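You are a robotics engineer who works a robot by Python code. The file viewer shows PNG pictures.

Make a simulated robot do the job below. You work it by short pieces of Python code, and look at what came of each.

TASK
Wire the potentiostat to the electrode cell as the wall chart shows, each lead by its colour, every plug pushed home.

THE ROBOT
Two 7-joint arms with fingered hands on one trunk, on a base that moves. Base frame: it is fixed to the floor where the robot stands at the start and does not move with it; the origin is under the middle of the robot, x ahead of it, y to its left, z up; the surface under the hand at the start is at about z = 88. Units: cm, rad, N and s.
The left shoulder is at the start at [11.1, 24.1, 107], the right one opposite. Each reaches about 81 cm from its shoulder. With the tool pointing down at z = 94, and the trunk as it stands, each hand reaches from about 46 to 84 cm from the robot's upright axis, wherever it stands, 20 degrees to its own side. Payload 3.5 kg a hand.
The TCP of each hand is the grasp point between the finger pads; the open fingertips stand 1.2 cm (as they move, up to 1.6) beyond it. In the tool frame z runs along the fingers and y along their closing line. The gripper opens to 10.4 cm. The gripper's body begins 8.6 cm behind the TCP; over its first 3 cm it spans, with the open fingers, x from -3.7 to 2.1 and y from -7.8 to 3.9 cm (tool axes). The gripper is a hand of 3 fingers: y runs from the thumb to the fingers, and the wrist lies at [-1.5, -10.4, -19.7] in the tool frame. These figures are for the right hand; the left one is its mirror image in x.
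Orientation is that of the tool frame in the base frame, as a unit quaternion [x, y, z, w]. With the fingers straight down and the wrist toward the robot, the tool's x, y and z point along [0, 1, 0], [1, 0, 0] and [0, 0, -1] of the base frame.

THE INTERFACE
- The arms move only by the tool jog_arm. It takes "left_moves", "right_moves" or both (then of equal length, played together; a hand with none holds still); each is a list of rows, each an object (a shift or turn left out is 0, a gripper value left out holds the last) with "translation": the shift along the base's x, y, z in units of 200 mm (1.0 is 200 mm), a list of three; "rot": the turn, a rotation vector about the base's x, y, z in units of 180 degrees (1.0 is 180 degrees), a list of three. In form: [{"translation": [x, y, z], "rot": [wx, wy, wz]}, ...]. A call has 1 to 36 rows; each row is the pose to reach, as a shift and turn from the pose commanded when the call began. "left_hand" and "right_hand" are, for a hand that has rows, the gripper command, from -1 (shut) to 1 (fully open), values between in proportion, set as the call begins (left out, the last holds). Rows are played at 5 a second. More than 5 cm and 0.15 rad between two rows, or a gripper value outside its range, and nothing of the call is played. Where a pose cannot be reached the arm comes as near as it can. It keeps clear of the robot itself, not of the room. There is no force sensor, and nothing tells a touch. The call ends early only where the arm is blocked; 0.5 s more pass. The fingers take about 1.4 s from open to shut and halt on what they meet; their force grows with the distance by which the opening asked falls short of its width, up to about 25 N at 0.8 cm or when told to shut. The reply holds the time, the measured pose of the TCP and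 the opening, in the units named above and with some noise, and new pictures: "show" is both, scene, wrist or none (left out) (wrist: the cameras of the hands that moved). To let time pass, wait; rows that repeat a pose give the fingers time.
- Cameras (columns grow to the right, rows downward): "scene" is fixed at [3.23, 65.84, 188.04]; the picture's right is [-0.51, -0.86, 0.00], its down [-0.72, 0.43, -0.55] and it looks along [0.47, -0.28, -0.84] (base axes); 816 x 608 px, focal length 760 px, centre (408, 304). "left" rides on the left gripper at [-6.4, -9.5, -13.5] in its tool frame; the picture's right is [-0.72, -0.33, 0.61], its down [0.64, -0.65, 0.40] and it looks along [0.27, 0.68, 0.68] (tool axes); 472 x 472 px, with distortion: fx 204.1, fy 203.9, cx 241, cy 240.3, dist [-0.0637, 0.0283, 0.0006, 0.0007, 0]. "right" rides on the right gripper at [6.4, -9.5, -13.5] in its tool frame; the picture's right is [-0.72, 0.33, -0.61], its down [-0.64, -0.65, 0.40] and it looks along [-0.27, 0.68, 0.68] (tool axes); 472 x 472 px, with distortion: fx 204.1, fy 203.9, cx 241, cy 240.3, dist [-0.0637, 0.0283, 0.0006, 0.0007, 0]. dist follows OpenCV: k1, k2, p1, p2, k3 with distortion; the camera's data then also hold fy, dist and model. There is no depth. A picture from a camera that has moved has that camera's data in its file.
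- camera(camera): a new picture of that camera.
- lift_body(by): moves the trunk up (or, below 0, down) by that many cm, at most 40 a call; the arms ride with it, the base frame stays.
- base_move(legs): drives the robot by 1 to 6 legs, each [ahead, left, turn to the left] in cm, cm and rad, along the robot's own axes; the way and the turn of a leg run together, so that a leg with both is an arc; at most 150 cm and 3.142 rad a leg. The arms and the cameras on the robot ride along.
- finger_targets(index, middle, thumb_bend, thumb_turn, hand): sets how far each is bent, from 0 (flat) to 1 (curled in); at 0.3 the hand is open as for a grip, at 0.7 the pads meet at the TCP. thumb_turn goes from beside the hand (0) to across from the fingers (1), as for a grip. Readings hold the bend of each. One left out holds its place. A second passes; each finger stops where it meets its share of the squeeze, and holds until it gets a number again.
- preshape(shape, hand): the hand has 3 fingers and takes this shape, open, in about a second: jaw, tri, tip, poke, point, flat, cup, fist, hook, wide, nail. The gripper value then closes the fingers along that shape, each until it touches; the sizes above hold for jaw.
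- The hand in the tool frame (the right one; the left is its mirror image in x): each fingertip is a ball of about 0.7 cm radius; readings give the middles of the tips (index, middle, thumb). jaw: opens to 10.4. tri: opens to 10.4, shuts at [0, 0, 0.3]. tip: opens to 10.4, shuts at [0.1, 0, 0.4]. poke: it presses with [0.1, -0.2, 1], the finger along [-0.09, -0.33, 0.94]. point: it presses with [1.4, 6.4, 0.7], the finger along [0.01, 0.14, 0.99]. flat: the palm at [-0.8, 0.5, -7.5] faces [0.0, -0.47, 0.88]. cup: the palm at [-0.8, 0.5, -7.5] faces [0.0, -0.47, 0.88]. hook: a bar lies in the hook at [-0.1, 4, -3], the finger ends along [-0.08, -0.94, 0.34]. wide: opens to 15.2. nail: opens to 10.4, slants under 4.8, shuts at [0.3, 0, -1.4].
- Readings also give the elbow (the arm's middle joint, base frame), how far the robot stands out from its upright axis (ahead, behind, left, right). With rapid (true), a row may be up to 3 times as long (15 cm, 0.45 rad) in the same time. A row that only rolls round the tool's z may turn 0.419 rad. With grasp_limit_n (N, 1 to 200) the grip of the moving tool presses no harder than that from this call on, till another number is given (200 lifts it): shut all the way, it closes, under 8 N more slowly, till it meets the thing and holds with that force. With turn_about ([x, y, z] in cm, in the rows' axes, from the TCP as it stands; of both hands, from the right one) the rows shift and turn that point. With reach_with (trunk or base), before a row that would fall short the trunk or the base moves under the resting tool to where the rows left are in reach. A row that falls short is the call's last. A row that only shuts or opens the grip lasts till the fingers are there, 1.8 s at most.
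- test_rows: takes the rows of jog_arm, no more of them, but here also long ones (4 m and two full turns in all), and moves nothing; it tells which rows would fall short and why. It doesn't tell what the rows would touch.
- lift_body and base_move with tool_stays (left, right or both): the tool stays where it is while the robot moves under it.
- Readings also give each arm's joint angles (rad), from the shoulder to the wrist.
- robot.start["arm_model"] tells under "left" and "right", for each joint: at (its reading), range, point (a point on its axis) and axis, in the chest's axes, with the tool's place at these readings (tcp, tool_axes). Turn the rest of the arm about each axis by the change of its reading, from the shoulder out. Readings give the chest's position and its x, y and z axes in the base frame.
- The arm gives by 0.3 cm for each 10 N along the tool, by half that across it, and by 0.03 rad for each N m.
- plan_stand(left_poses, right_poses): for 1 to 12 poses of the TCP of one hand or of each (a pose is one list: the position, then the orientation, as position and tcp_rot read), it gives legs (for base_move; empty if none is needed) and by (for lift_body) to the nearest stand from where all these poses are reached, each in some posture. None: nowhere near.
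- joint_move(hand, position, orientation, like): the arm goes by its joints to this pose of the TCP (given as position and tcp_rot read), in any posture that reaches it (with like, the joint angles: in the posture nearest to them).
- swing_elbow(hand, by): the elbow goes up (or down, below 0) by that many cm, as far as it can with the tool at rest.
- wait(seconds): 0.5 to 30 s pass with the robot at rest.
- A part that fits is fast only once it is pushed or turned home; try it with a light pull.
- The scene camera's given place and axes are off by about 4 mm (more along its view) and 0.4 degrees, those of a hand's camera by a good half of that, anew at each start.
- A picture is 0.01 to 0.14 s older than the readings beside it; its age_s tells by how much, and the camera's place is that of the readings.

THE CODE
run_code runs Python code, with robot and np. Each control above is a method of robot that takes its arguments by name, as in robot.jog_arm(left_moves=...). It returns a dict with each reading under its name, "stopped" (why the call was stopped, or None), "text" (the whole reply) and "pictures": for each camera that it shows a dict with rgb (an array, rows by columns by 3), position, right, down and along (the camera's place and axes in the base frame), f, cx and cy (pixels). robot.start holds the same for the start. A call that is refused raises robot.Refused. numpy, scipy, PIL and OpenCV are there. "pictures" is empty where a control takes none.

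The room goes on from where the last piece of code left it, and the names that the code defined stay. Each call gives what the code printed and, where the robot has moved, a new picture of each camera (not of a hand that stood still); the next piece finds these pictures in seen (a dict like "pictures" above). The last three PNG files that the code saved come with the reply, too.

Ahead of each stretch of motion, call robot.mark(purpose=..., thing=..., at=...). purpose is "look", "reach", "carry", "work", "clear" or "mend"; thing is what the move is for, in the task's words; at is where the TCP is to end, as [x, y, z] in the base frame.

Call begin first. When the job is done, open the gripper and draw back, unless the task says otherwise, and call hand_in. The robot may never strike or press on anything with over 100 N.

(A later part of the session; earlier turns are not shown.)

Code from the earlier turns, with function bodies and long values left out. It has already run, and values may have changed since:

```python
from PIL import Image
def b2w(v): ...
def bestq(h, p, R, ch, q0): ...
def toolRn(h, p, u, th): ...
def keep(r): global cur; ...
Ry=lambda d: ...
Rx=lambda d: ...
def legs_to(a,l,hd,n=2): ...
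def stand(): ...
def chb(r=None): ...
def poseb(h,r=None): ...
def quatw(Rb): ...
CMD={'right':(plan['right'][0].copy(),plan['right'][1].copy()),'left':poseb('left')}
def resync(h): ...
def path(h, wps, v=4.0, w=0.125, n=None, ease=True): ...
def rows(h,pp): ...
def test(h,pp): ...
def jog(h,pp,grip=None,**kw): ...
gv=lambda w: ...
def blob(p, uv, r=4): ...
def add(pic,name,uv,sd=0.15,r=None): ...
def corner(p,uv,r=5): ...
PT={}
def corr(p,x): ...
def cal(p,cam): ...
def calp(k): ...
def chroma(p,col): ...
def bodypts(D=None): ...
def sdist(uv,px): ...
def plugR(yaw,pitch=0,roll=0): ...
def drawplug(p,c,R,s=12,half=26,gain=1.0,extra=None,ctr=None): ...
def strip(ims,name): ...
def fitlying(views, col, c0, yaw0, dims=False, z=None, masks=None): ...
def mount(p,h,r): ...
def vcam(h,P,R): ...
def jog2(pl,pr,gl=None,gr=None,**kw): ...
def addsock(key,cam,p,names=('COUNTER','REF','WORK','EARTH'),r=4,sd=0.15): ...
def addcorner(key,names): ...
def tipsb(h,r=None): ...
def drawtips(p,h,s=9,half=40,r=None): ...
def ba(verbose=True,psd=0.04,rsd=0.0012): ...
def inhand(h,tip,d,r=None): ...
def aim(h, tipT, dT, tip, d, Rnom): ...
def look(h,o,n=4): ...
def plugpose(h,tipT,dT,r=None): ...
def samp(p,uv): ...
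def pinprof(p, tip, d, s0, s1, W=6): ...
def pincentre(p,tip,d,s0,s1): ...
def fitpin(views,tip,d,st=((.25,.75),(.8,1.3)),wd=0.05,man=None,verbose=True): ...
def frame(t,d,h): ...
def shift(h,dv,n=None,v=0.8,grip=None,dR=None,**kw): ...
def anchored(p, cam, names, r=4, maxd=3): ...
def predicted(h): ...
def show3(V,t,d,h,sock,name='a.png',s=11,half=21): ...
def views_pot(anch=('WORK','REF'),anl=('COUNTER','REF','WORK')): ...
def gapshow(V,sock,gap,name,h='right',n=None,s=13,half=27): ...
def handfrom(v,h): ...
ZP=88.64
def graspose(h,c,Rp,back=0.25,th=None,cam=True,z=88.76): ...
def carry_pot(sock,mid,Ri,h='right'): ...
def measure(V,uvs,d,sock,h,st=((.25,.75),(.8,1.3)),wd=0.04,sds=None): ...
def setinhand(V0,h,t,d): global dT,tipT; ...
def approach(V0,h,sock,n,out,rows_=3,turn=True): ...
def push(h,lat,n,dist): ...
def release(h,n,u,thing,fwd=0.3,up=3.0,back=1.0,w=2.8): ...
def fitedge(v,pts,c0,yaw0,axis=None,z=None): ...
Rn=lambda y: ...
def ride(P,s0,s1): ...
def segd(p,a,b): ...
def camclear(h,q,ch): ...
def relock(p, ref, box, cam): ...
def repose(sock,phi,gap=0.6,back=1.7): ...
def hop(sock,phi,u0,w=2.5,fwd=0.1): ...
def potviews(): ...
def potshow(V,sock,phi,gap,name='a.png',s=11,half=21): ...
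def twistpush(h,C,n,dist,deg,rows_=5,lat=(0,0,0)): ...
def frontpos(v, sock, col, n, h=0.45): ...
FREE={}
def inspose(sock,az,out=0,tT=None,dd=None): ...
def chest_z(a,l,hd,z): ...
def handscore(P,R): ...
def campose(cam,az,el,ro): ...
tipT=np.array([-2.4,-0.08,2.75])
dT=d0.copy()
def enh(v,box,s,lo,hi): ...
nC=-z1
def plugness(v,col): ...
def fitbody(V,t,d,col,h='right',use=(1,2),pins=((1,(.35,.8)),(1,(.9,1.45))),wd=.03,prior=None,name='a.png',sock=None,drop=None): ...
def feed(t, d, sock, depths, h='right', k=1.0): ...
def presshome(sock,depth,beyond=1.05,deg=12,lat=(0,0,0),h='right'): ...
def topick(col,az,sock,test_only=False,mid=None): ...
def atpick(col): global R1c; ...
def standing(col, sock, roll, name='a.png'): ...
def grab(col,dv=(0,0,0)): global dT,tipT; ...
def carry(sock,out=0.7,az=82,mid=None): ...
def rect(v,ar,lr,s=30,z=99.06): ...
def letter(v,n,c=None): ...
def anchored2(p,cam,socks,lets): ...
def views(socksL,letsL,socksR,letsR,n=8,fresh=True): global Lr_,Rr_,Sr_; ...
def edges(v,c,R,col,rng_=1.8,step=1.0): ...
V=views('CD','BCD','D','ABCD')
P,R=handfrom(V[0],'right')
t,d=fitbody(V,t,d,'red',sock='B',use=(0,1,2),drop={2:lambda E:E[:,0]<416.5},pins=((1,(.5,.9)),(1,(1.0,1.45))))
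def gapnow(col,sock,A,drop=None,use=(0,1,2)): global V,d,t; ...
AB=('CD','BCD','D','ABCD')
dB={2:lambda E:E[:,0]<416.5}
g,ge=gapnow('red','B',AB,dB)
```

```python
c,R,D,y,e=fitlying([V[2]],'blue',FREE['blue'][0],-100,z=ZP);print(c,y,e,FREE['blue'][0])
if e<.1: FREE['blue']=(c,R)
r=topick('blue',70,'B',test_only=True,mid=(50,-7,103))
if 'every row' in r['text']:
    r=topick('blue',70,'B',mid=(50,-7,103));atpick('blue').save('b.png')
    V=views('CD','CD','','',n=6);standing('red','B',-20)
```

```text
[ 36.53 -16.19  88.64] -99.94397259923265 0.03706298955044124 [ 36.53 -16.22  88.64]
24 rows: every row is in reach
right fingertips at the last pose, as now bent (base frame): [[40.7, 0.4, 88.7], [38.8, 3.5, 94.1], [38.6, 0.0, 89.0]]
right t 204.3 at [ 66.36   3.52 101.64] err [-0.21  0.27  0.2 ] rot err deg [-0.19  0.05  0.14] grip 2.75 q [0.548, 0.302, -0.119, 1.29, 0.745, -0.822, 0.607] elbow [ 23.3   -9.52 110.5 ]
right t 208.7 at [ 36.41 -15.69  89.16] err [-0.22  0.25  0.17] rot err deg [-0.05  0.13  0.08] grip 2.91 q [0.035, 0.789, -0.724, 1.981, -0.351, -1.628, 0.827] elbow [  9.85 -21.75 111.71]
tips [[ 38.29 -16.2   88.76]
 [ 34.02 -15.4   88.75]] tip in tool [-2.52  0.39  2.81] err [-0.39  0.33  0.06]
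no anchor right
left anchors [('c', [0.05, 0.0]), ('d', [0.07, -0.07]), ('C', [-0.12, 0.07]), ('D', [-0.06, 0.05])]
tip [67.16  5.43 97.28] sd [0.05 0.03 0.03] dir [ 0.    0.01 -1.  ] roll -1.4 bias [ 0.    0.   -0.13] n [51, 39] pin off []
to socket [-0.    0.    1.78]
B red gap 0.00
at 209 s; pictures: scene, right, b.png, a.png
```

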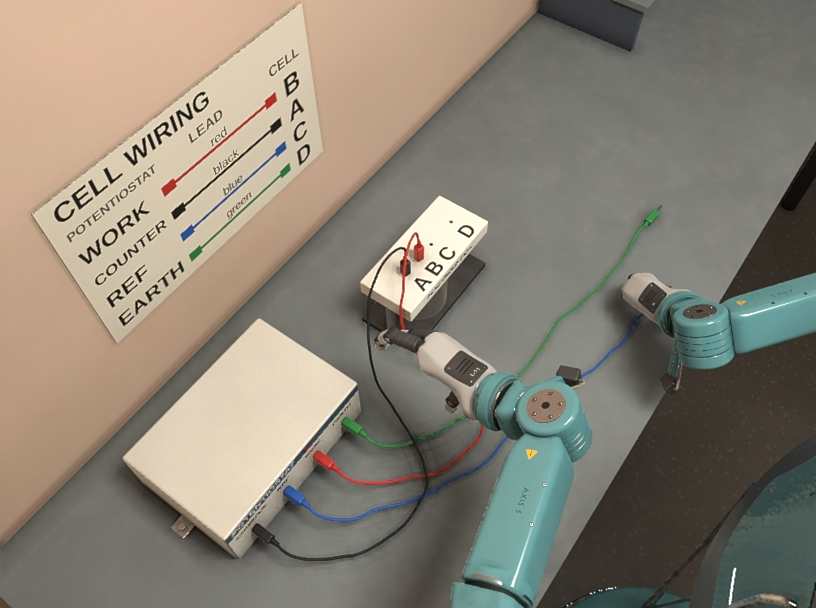

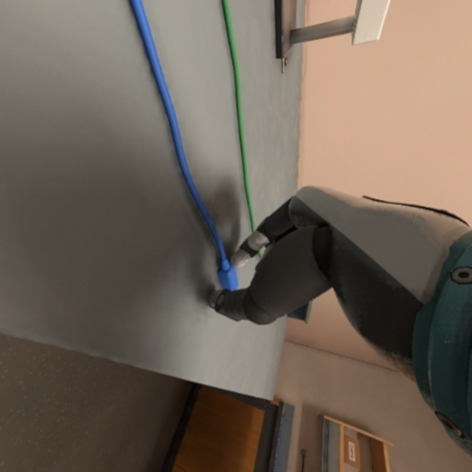

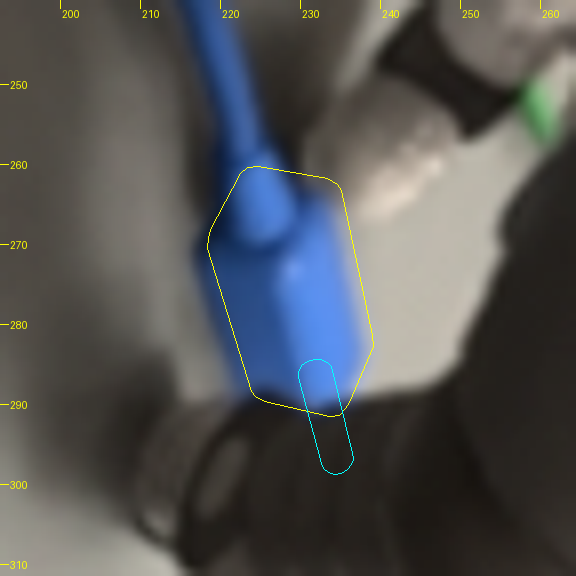

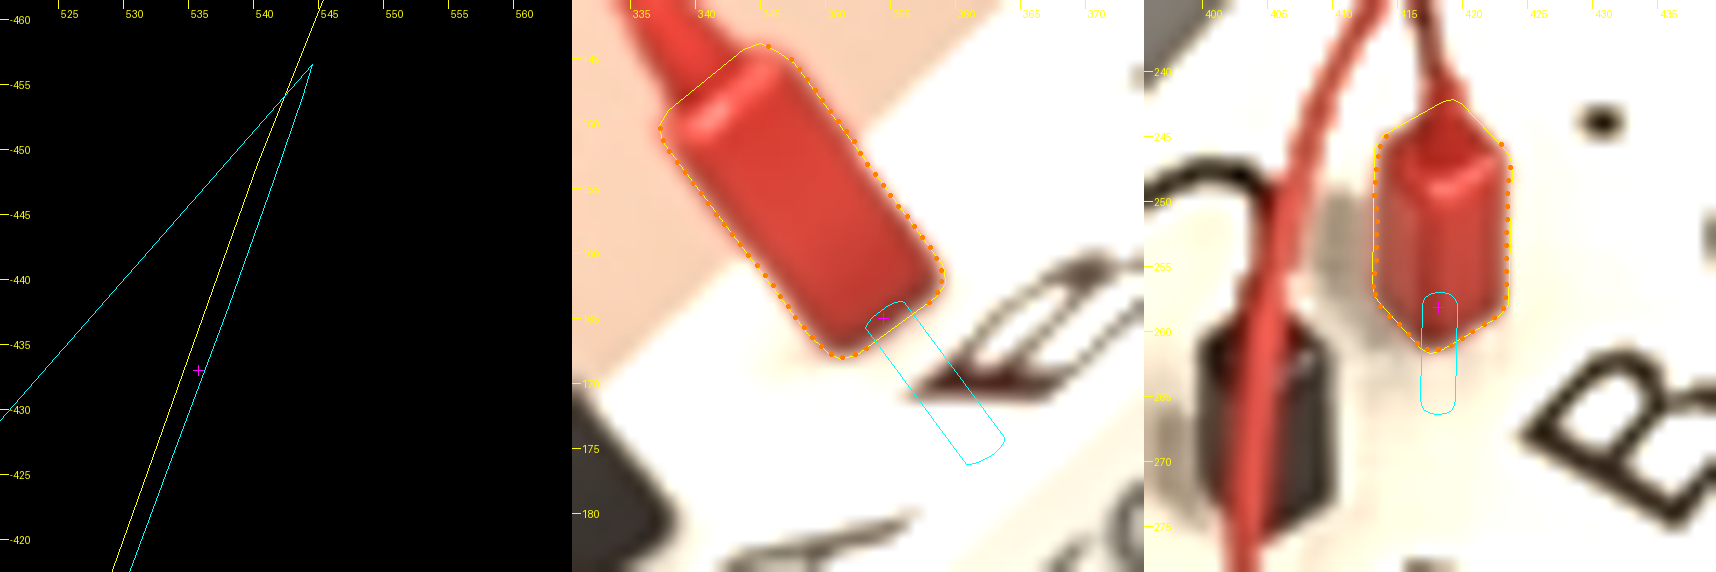

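```python
w=grab('blue',(0.12,-.1,0));tipT=np.array([-2.38,0,2.68]);OFFC=np.array([0.1,-0.3,-0.27])
AC=('D','CD','D','ABCD')
if .55<w<1.3:
    pp,P1=carry('C',mid=(54,-5,103.5));r=test('right',pp)
    if 'every row' in r['text']:
        robot.mark(purpose='carry',thing='blue plug to cell socket C',at=b2w(P1).tolist());jog('right',pp)
        V=views(*AC);P,R=handfrom(V[0],'right');t,d=P+R@tipT,R@dT;print('pred',t,PT['C']-t)
        t,d=fitbody(V,t,d,'blue',sock='C',use=(0,1,2));print('in hand',(t-P)@R,d@R)
```

```text
right t 210.0 at [ 36.68 -15.9   89.21] err [-0.07  0.14  0.22] rot err deg [0.13 0.1  0.15] grip 0.76 q [0.038, 0.789, -0.721, 1.976, -0.347, -1.623, 0.826] elbow [  9.6  -21.58 111.59]
in hand [-2.54  0.03  2.74] [-0.74 -0.    0.67]
21 rows: every row is in reach
right fingertips at the last pose, as now bent (base frame): [[61.4, 29.2, 103.1], [61.6, 24.4, 105.8], [59.3, 28.4, 103.0]]
right t 214.6 at [ 67.17   1.87 103.24] err [-0.02  0.37  0.19] rot err deg [-0.04 -0.17  0.23] grip 0.54 q [0.709, 0.36, -0.119, 1.054, 1.065, -0.942, 0.223] elbow [ 26.83 -10.84 113.58]
right anchors [('a', [0.05, 0.15]), ('b', [-0.01, 0.0]), ('c', [-0.11, -0.17]), ('d', [-0.05, -0.19]), ('D', [0.2, 0.19])]
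left anchors [('c', [0.0, 0.1]), ('d', [-0.03, -0.02]), ('D', [0.02, -0.03])]
pred [67.12  2.37 99.65] [ 0.04 -0.14 -0.59]
tip [67.01  2.37 99.55] sd [0.06 0.04 0.02] dir [-0.01 -0.01 -1.  ] roll -0.5 bias [0.04 0.06 0.01] n [22, 33, 27] pin off [np.float64(0.0), np.float64(-0.05)]
to socket [ 0.14 -0.14 -0.49]
in hand [-2.46 -0.1   2.73] [-0.76 -0.01  0.65]
at 215 s; pictures: scene, right, a.png
```

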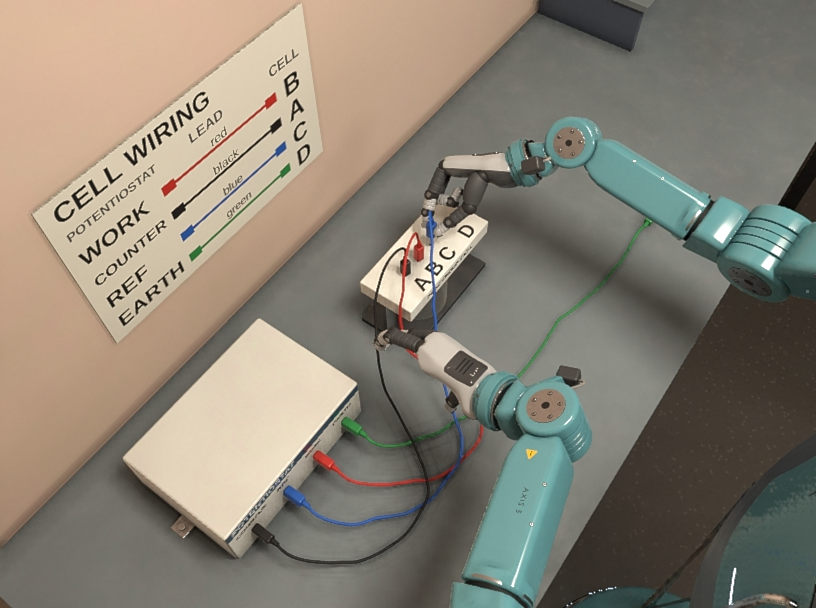

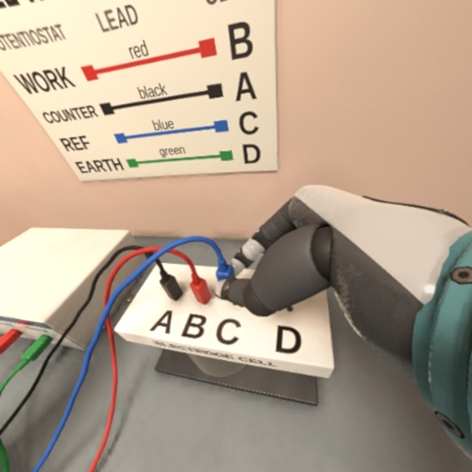

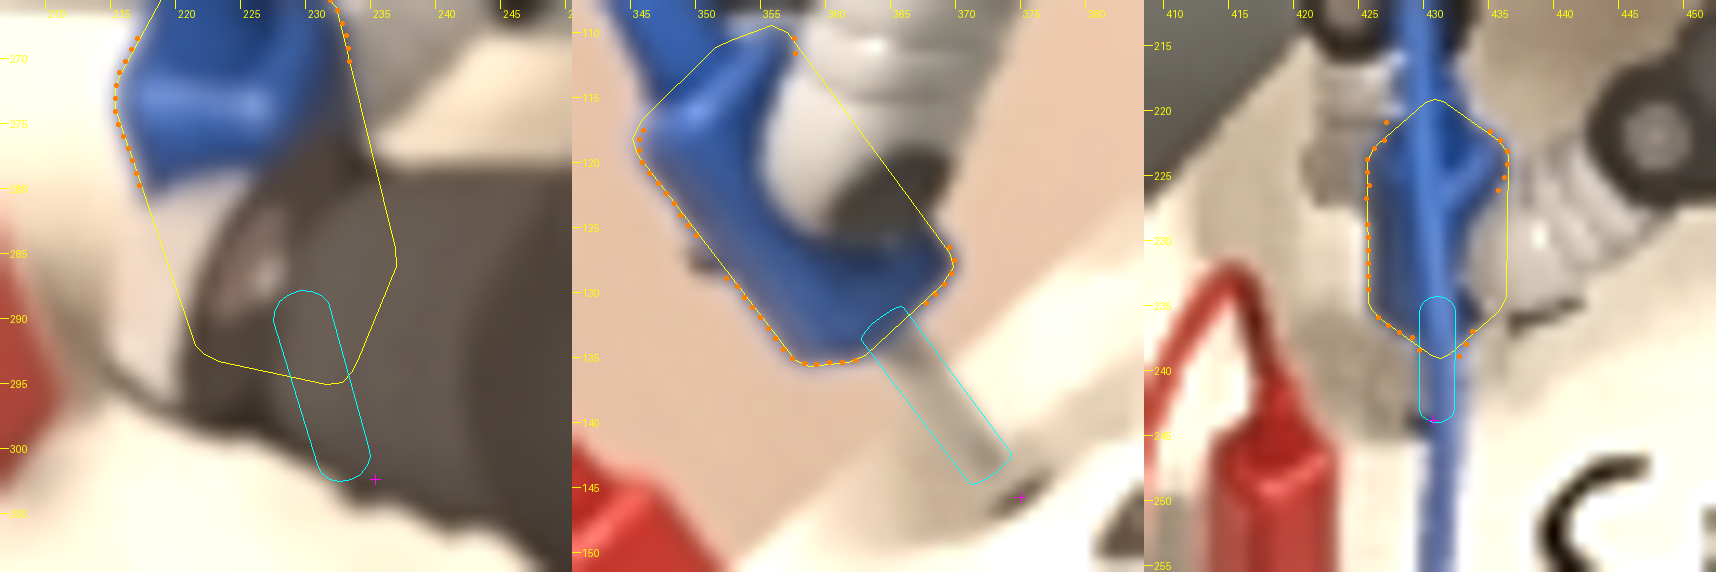

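```python
setinhand(V[0],'right',t,d)
r=feed(t,d,'C',[-.35,-.17],k=.7)
V=views(*AC);P,R=handfrom(V[0],'right');t,d=P+R@tipT,R@dT;print('pred',t,PT['C']-t)
t,d=fitbody(V,t,d,'blue',sock='C',use=(0,1,2),pins=((1,(.5,.9)),(1,(1.0,1.45))))
Image.fromarray(Lr_['rgb']).resize((944,944),Image.BICUBIC).save('b.png')
```

```text
in hand [-2.46 -0.1   2.73] [-0.76 -0.01  0.65]
right t 215.6 at [ 67.27   1.66 102.84] err [-0.03  0.33  0.11] rot err deg [0.1  0.16 0.19] grip 0.54 q [0.714, 0.356, -0.108, 1.023, 1.087, -0.934, 0.19] elbow [ 26.88 -10.84 113.53]
right anchors [('a', [0.06, 0.1]), ('b', [0.01, 0.12]), ('c', [-0.1, -0.03]), ('d', [-0.12, 0.0]), ('D', [0.18, -0.72])]
left anchors [('c', [0.01, 0.08]), ('d', [-0.05, -0.02]), ('D', [0.02, -0.03])]
pred [67.17  2.18 99.2 ] [-0.01  0.05 -0.14]
tip [67.14  2.2  99.19] sd [0.06 0.04 0.02] dir [-0.01  0.   -1.  ] roll -0.5 bias [ 0.05  0.05 -0.03] n [22, 31, 27] pin off [np.float64(-0.05), np.float64(-0.05)]
to socket [ 0.02  0.03 -0.13]
at 216 s; pictures: scene, right, a.png, b.png
```

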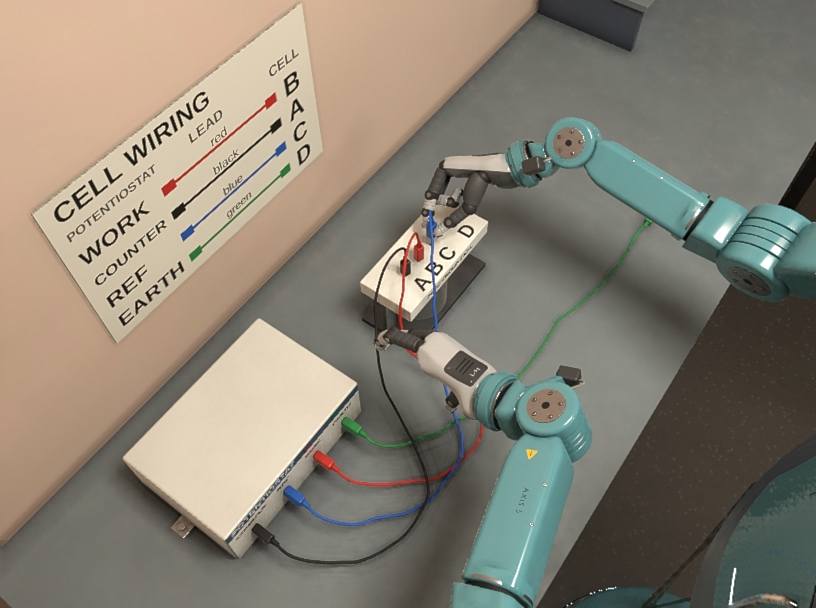

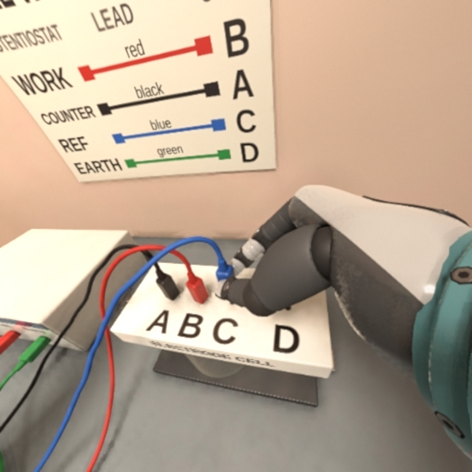

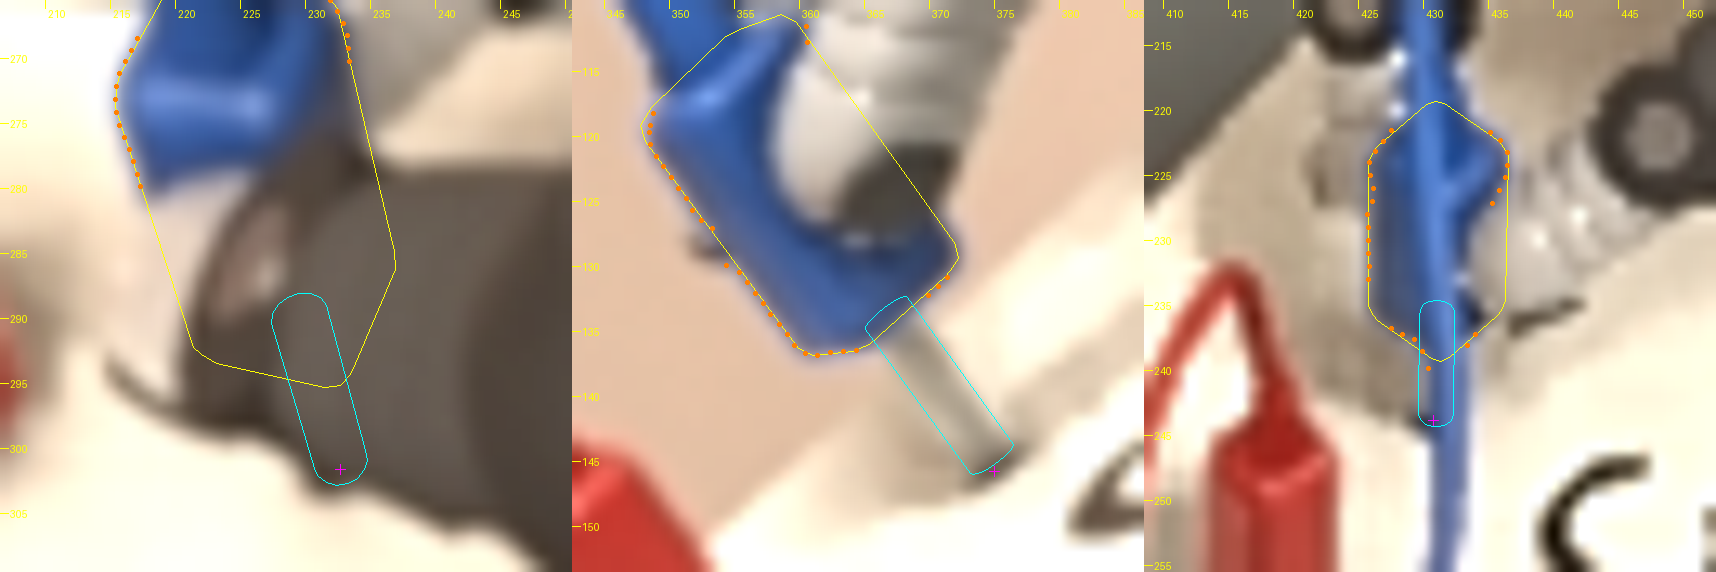

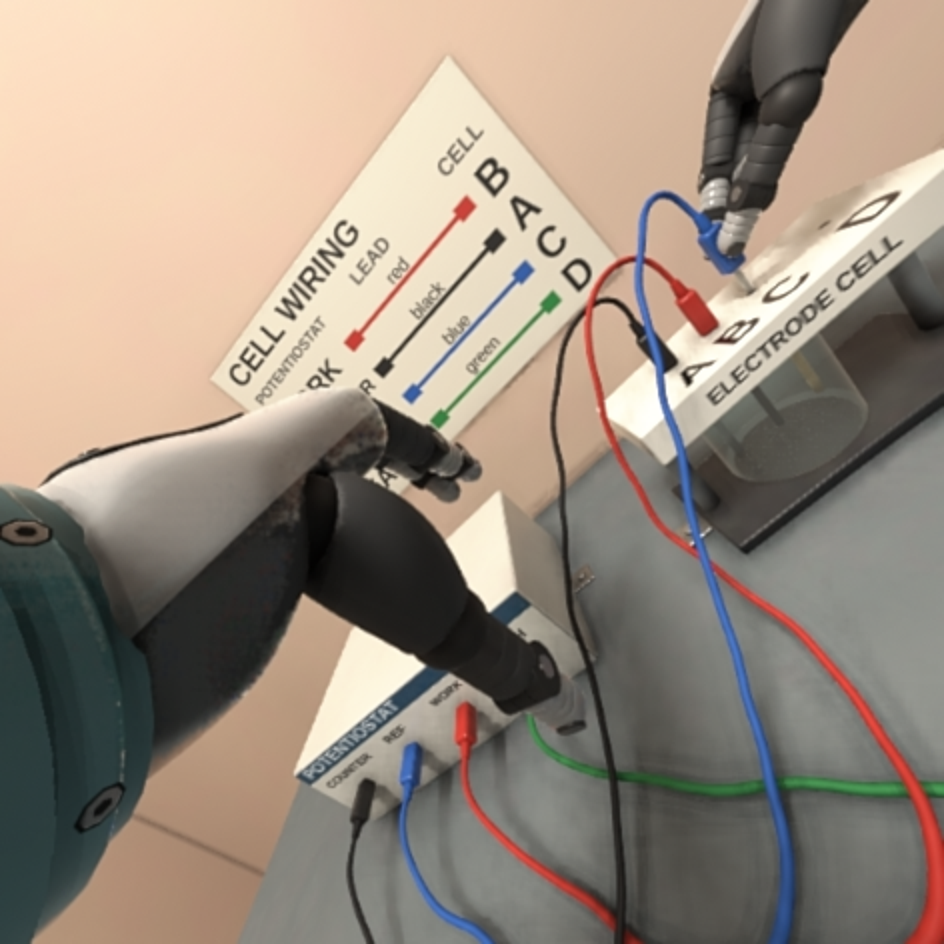

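```python
robot.mark(purpose='work',thing='blue plug into cell socket C',at=b2w(CMD['right'][0]+1.9*nC).tolist())
r=feed(t,d,'C',[.05,.35,.7],k=.5)
g,ge=gapnow('blue','C',('D','CD','','ABCD'))
if g<1.3 and ge<1.3:
    r=presshome('C',1.78-ge,beyond=1.1);gapnow('blue','C',('D','D','','ABC'),use=(1,2))
```

```text
right t 216.5 at [ 67.38   1.57 102.13] err [0.08 0.2  0.23] rot err deg [ 0.22 -0.22  0.11] grip 0.54 q [0.707, 0.349, -0.103, 1.005, 1.101, -0.911, 0.152] elbow [ 26.8  -10.53 113.61]
right anchors [('a', [0.01, 0.15]), ('b', [0.03, 0.03]), ('c', [0.0, -0.11]), ('d', [-0.0, -0.03])]
left anchors [('c', [-0.02, 0.05]), ('d', [-0.21, 0.03]), ('D', [0.25, -0.11])]
tip [67.16  2.24 98.61] sd [0.06 0.05 0.02] dir [-0.03  0.02 -1.  ] roll -0.5 bias [ 0.05  0.09 -0.07] n [22, 31, 31] pin off []
to socket [-0.01 -0.01  0.45]
gap by hand 1.24, by edges 1.33 arm err [-0.07  0.32  0.27]
at 217 s; pictures: scene, right, a.png
```

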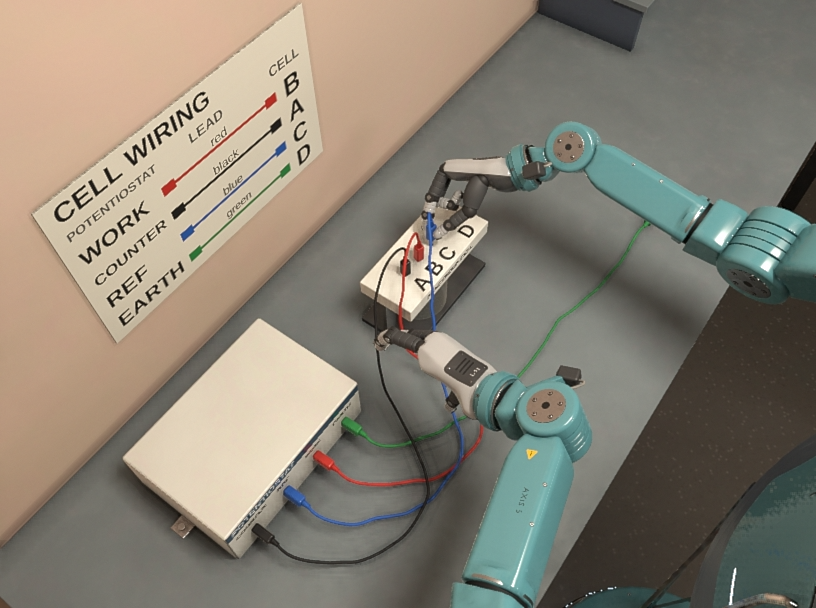

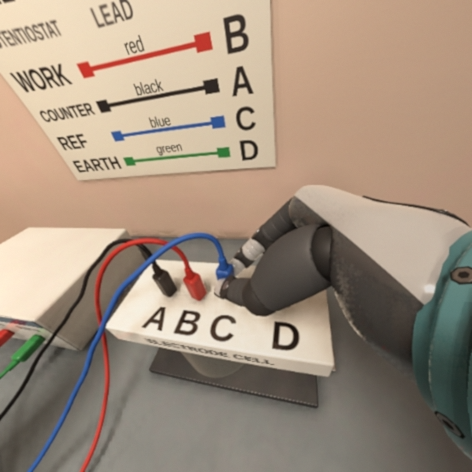

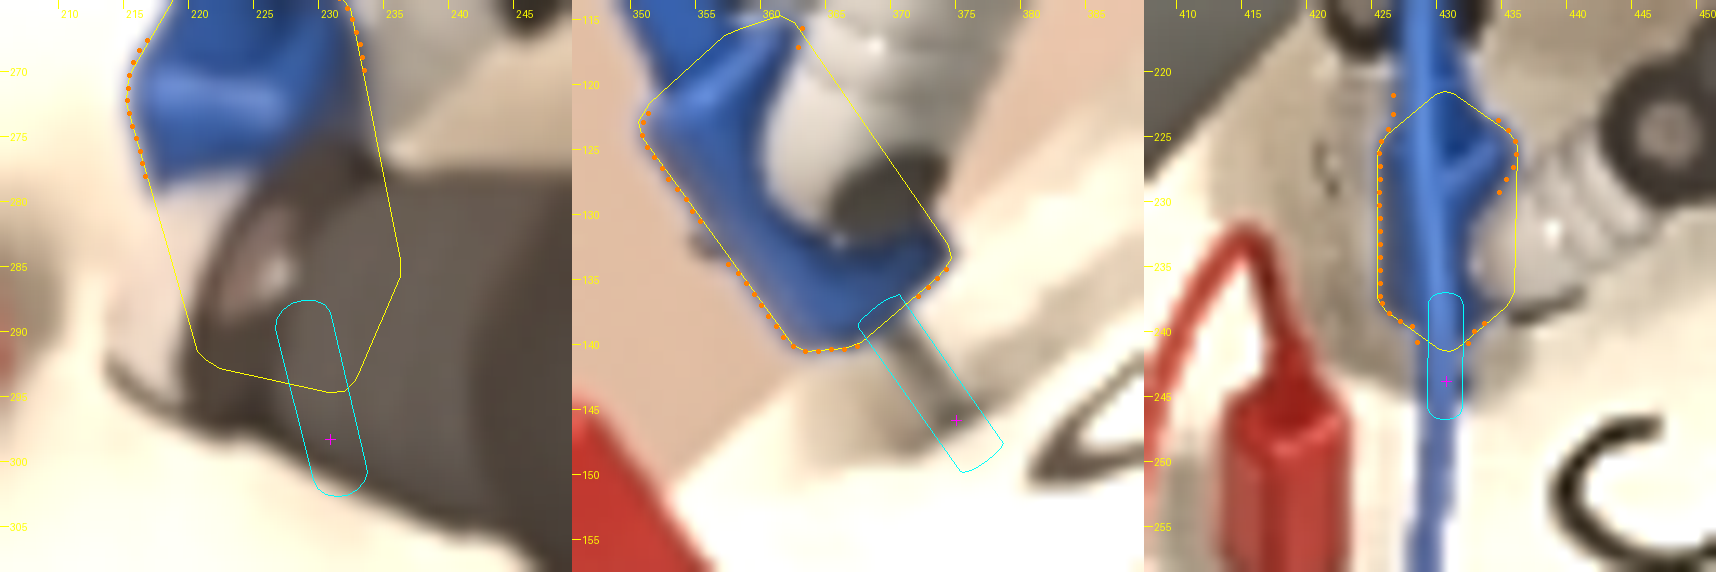

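```python
r=presshome('C',.5,beyond=1.15,lat=(-.08,.04,0));gapnow('blue','C',('D','D','','ABC'),use=(1,2));
```

```text
right t 218.1 at [ 66.99   1.51 100.7 ] err [-0.11  0.11  1.23] rot err deg [ 0.28 -1.12 -0.06] grip 0.55 q [0.564, 0.309, -0.087, 1.192, 0.833, -0.766, 0.473] elbow [ 23.65  -9.67 110.79]
time_s: 218.1
left_position: [41.49, 42.48, 102.66]
left_tcp_rot: [0.552, 0.796, 0.214, 0.13]
left_grip_width: 10.37
left_shape: jaw
left_bend: [0.3, 0.3, 0.3, 0.97]
left_fingertips: [[-0.55, 5.68, 0.34], [1.14, 5.93, 0.48], [-0.11, -5.9, 0.17]]
left_joint angles: [1.0, 0.195, -1.492, 1.616, -0.173, -1.323, 1.45]
left_elbow: [5.06, 57.82, 117.11]
right_position: [60.71, 28.36, 100.7]
right_tcp_rot: [0.616, 0.666, 0.298, -0.298]
right_grip_width: 0.55
right_shape: tip
right_bend: [0.68, 1.0, 0.65, 1.0]
right_fingertips: [[0.08, 0.83, 0.38], [-0.88, -0.18, -5.82], [0.5, -1.32, 0.19]]
right_joint angles: [0.564, 0.309, -0.087, 1.192, 0.833, -0.766, 0.473]
right_elbow: [25.54, 0.67, 110.79]
right joints allow a turn about the tool's z of: [1.571, -0.873]
trunk travel left (down, up): [-43.8, 31.6]
robot x, y, heading: [-7.38, 20.84, 0.474]
stands out: [66.9, 24.0, 32.7, 40.4]
chest position: [-6.42, 21.53, 134.45]
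chest axes: [[0.8896, 0.4547, -0.0418], [-0.4551, 0.8904, -0.0004], [0.0371, 0.0194, 0.9991]]
right anchors [('a', [-0.18, 0.03]), ('b', [-0.04, 0.12]), ('c', [0.29, -0.38])]
left anchors [('d', [-0.09, 0.06]), ('D', [0.16, -0.06])]
tip [67.28  2.15 97.29] sd [0.14 0.09 0.06] dir [-0.01 -0.01 -1.  ] roll 2.1 bias [-0.   -0.05  0.02] n [17, 6] pin off []
to socket [-0.12  0.08  1.77]
gap by hand -0.36, by edges 0.01 arm err [-0.01  0.28  1.1 ]
at 218 s; pictures: scene, right, a.png
```

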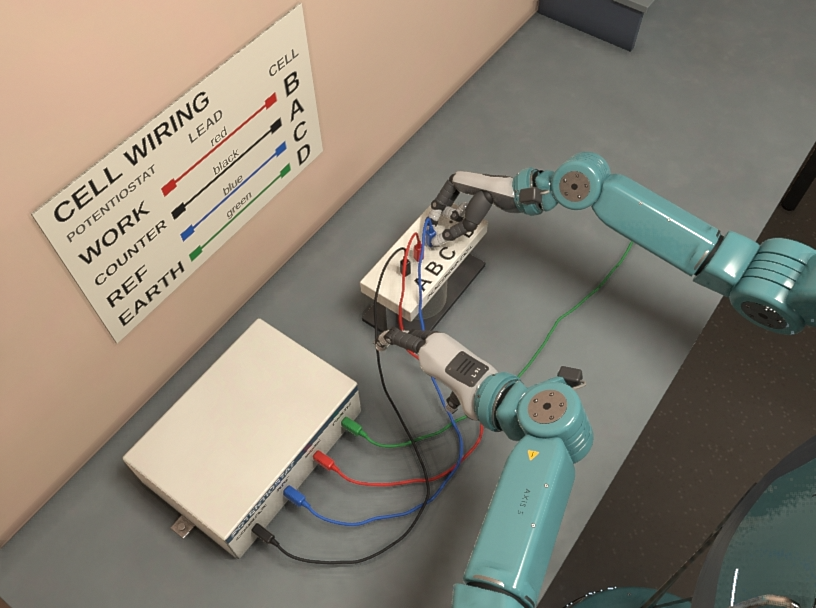

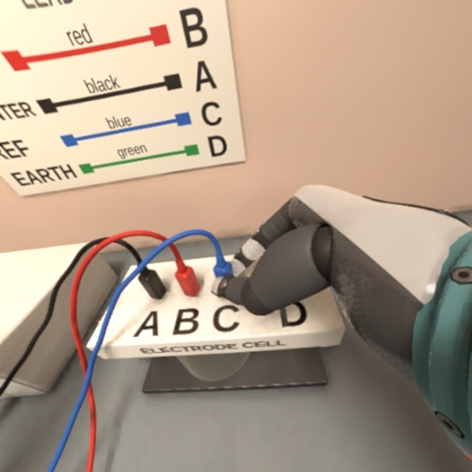

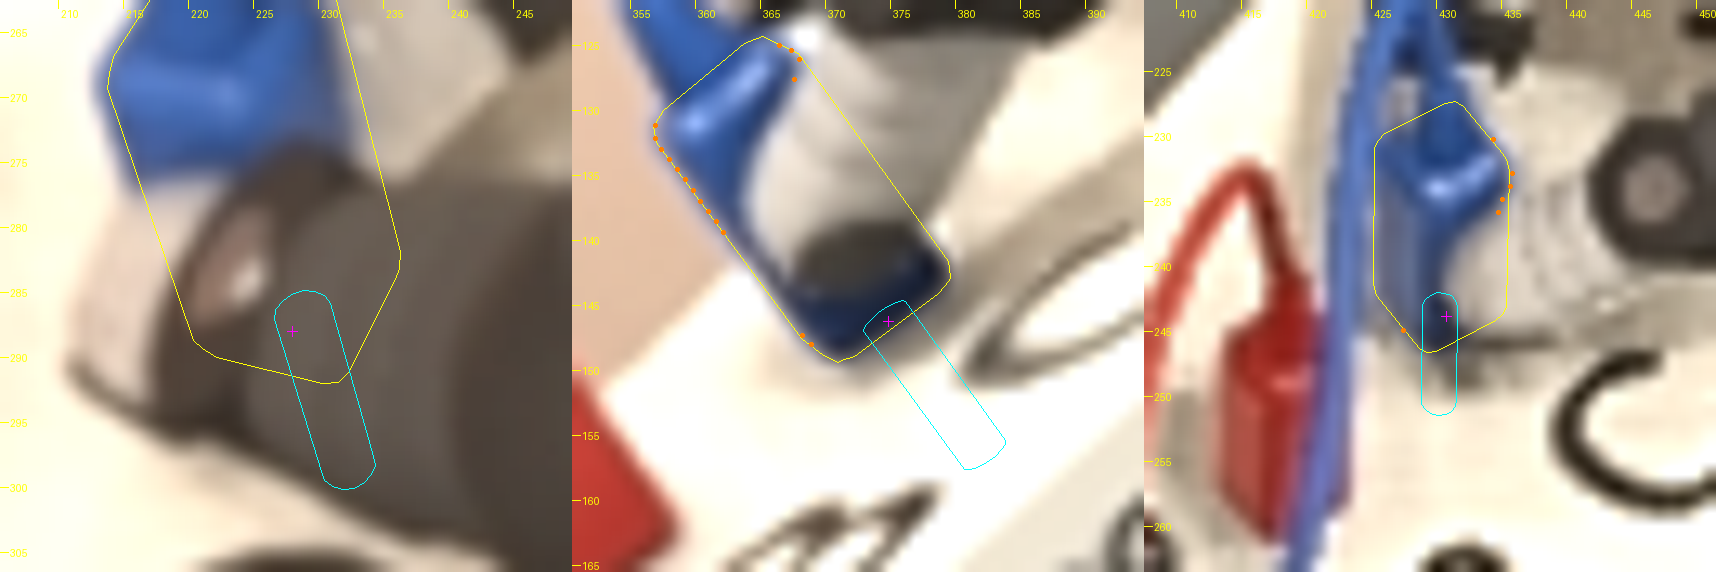

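```python
r=shift('right',-1.32*nC,n=3)
gapnow('blue','C',('D','D','','AB'),None,use=(1,2));
```

```text
right t 219.2 at [ 66.95   1.68 100.95] err [-0.15  0.28  0.16] rot err deg [-0.1  -0.22 -0.01] grip 0.51 q [0.562, 0.309, -0.087, 1.222, 0.801, -0.798, 0.511] elbow [ 23.65  -9.67 110.79]
right anchors [('a', [0.03, -0.04]), ('b', [-0.03, 0.05])]
left anchors [('d', [-0.08, 0.03]), ('D', [0.11, -0.01])]
tip [67.17  2.19 97.3 ] sd [0.14 0.08 0.09] dir [-0. -0. -1.] roll 1.9 bias [-0.   -0.05  0.01] n [26, 7] pin off []
to socket [-0.02  0.05  1.76]
gap by hand -0.06, by edges 0.02 arm err [-0.15  0.39  0.08]
at 219 s; pictures: scene, a.png
```

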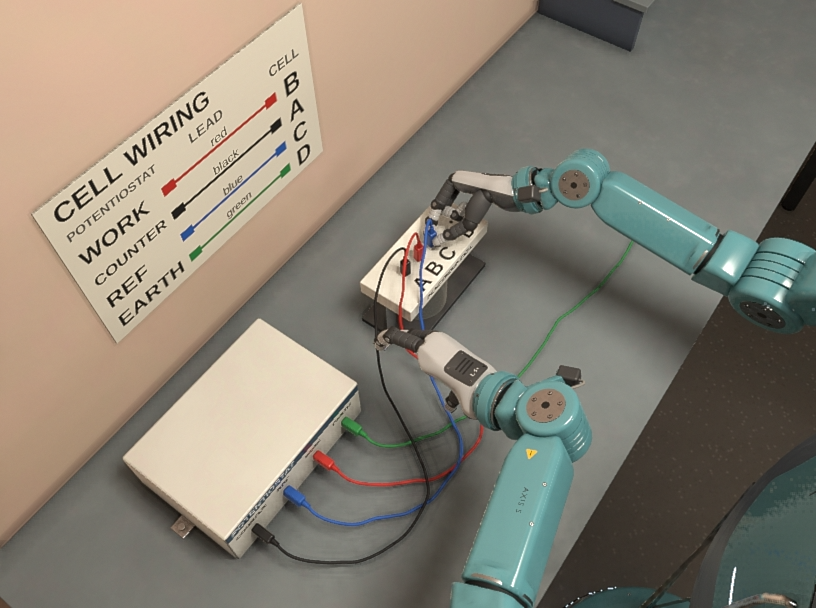

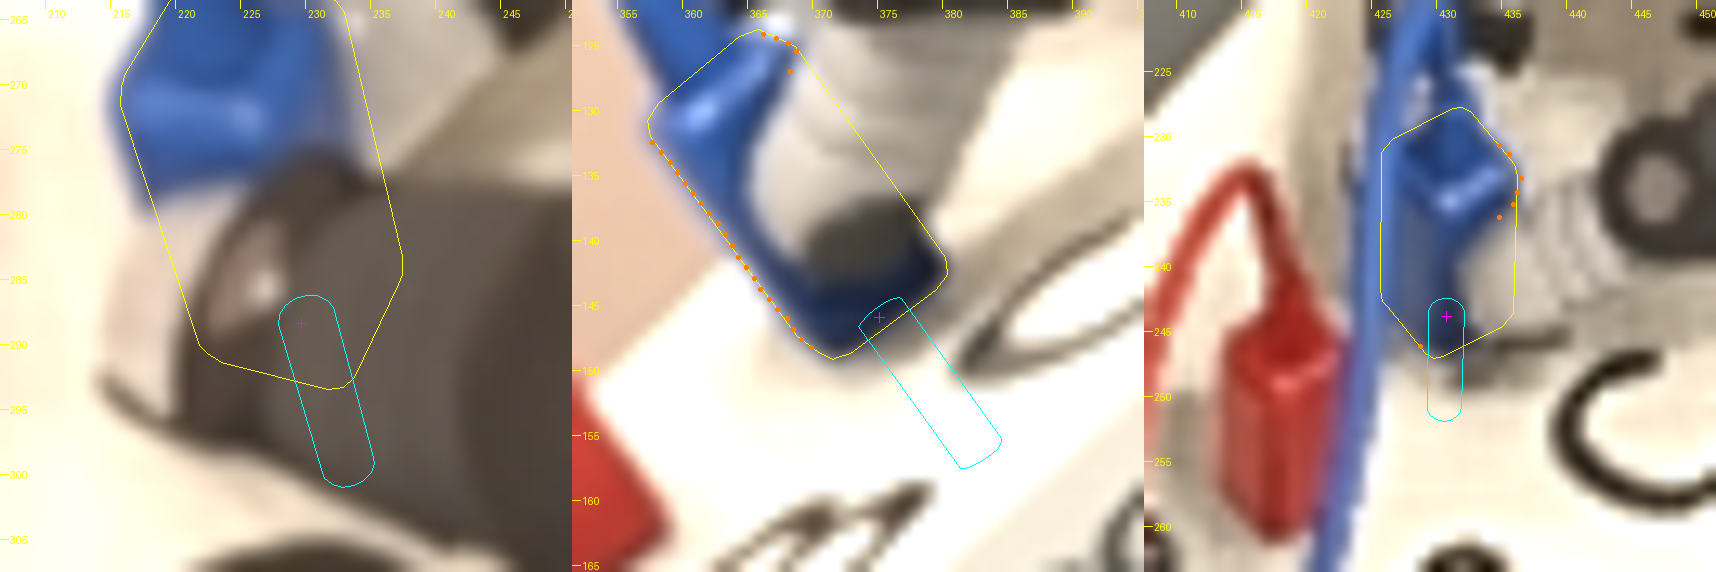

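```python
OFFP=np.array([0.15,-0.25,-0.2])
r=topick('green',70,'C',test_only=True,mid=(53,-17,103))
if 'every row' in r['text']:
    r=topick('green',70,'C',mid=(53,-17,103));atpick('green').save('b.png')
    V=views('D','CD','','',n=6);standing('blue','C',-20)
```

```text
24 rows: every row is in reach
right fingertips at the last pose, as now bent (base frame): [[54.0, -9.4, 88.8], [51.7, -6.6, 94.1], [51.9, -10.0, 89.0]]
right t 220.5 at [ 66.58   0.23 101.57] err [-0.04  0.15  0.03] rot err deg [-0.1  -0.22 -0.01] grip 3.14 q [0.553, 0.353, -0.094, 1.251, 0.836, -0.813, 0.522] elbow [ 23.3  -10.83 111.14]
right t 225.1 at [ 44.71 -30.08  89.32] err [-0.09  0.22  0.33] rot err deg [ 0.12 -0.03 -0.01] grip 3.13 q [-0.003, 0.88, -0.351, 1.628, -0.162, -1.044, 0.552] elbow [  9.34 -24.16 114.44]
tips [[ 46.78 -30.48  88.84]
 [ 42.44 -30.23  88.94]] tip in tool [-2.34  0.01  2.73] err [-0.16  0.18  0.13]
no anchor right
left anchors [('c', [0.24, -0.11]), ('d', [0.02, -0.0]), ('D', [-0.19, 0.13])]
tip [67.17  2.18 97.26] sd [0.06 0.04 0.03] dir [-0.01 -0.   -1.  ] roll -1.3 bias [0.   0.02 0.08] n [55, 26] pin off []
to socket [-0.02  0.06  1.8 ]
C blue gap -0.02
at 225 s; pictures: scene, right, b.png, a.png
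```

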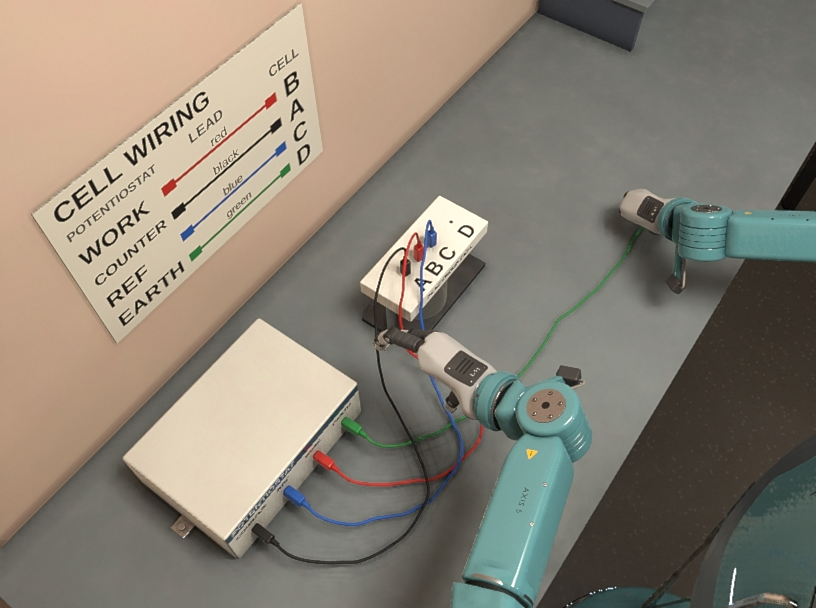

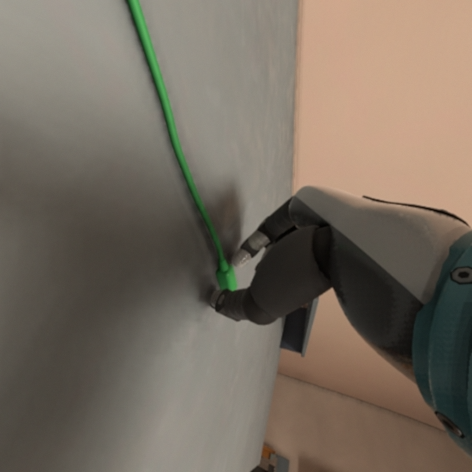

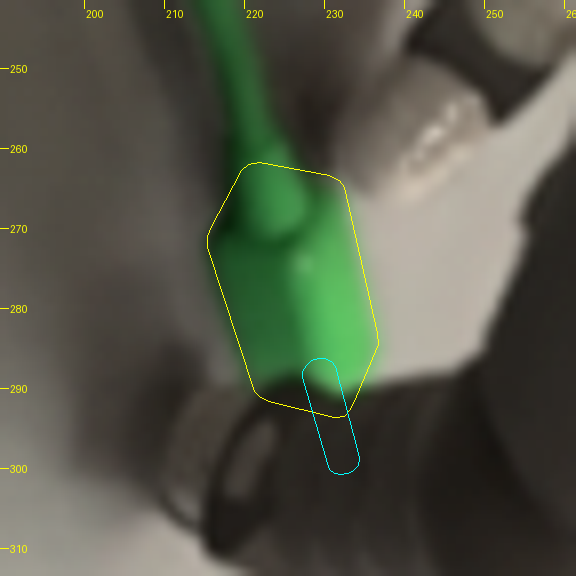

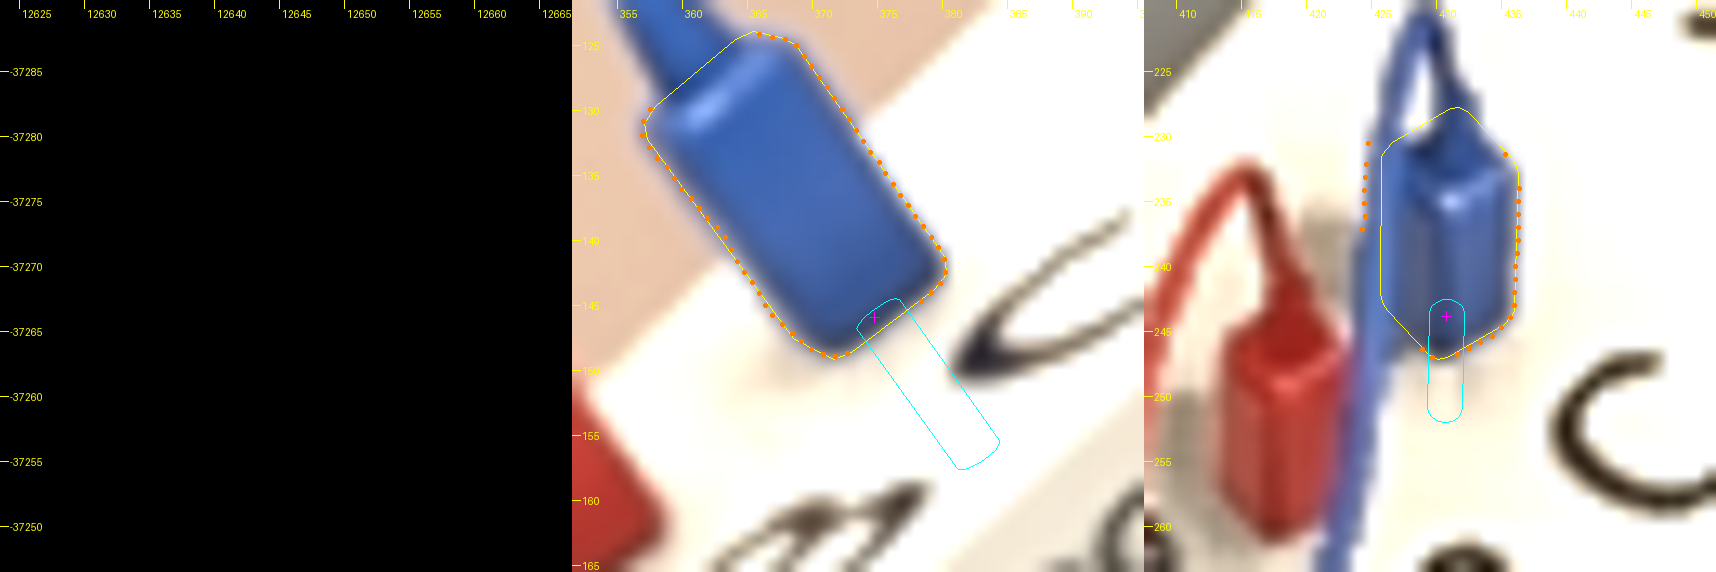

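```python
w=grab('green',(0.03,0,-.04));tipT=np.array([-2.38,-.03,2.68]);OFFC=np.array([0.12,-0.38,-0.22])
AD=('','BCD','','BCD')
if .5<w<1.3:
    pp,P1=carry('D',mid=(55,-15,103.5));r=test('right',pp)
    if 'every row' in r['text']:
        robot.mark(purpose='carry',thing='green plug to cell socket D',at=b2w(P1).tolist());jog('right',pp)
        V=views(*AD);P,R=handfrom(V[0],'right');t,d=P+R@tipT,R@dT;print('pred',t,PT['D']-t)
        t,d=fitbody(V,t,d,'green',sock='D',use=(0,1,2));print('in hand',(t-P)@R,d@R)
```

```text
right t 227.5 at [ 44.7  -30.08  89.3 ] err [-0.13  0.23  0.35] rot err deg [ 0.12 -0.03 -0.01] grip 0.97 q [-0.003, 0.88, -0.351, 1.628, -0.162, -1.042, 0.552] elbow [  9.56 -24.13 114.27]
in hand [-2.35  0.01  2.72] [-0.75  0.    0.67]
20 rows: every row is in reach
right fingertips at the last pose, as now bent (base frame): [[63.8, 24.3, 103.2], [63.9, 19.1, 106.4], [61.8, 23.6, 103.2]]
right t 232.0 at [ 67.07  -3.53 103.26] err [-0.14  0.25  0.16] rot err deg [0.11 0.09 0.18] grip 0.97 q [0.749, 0.44, -0.098, 0.941, 1.194, -0.976, 0.093] elbow [ 27.09 -13.32 115.76]
right anchors [('b', [-0.06, 0.12]), ('c', [-0.02, -0.02]), ('d', [0.04, -0.11])]
left anchors [('d', [0.01, 0.03])]
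pred [67.   -2.88 99.73] [ 0.12 -0.08 -0.67]
tip [67.09 -2.97 99.65] sd [0.06 0.04 0.02] dir [-0.03 -0.03 -1.  ] roll -2.5 bias [0.03 0.05 0.  ] n [19, 32, 18] pin off [np.float64(0.0), np.float64(-0.15)]
to socket [ 0.03  0.02 -0.59]
in hand [-2.49  0.07  2.67] [-0.77 -0.02  0.64]
at 233 s; pictures: scene, right, a.png
```

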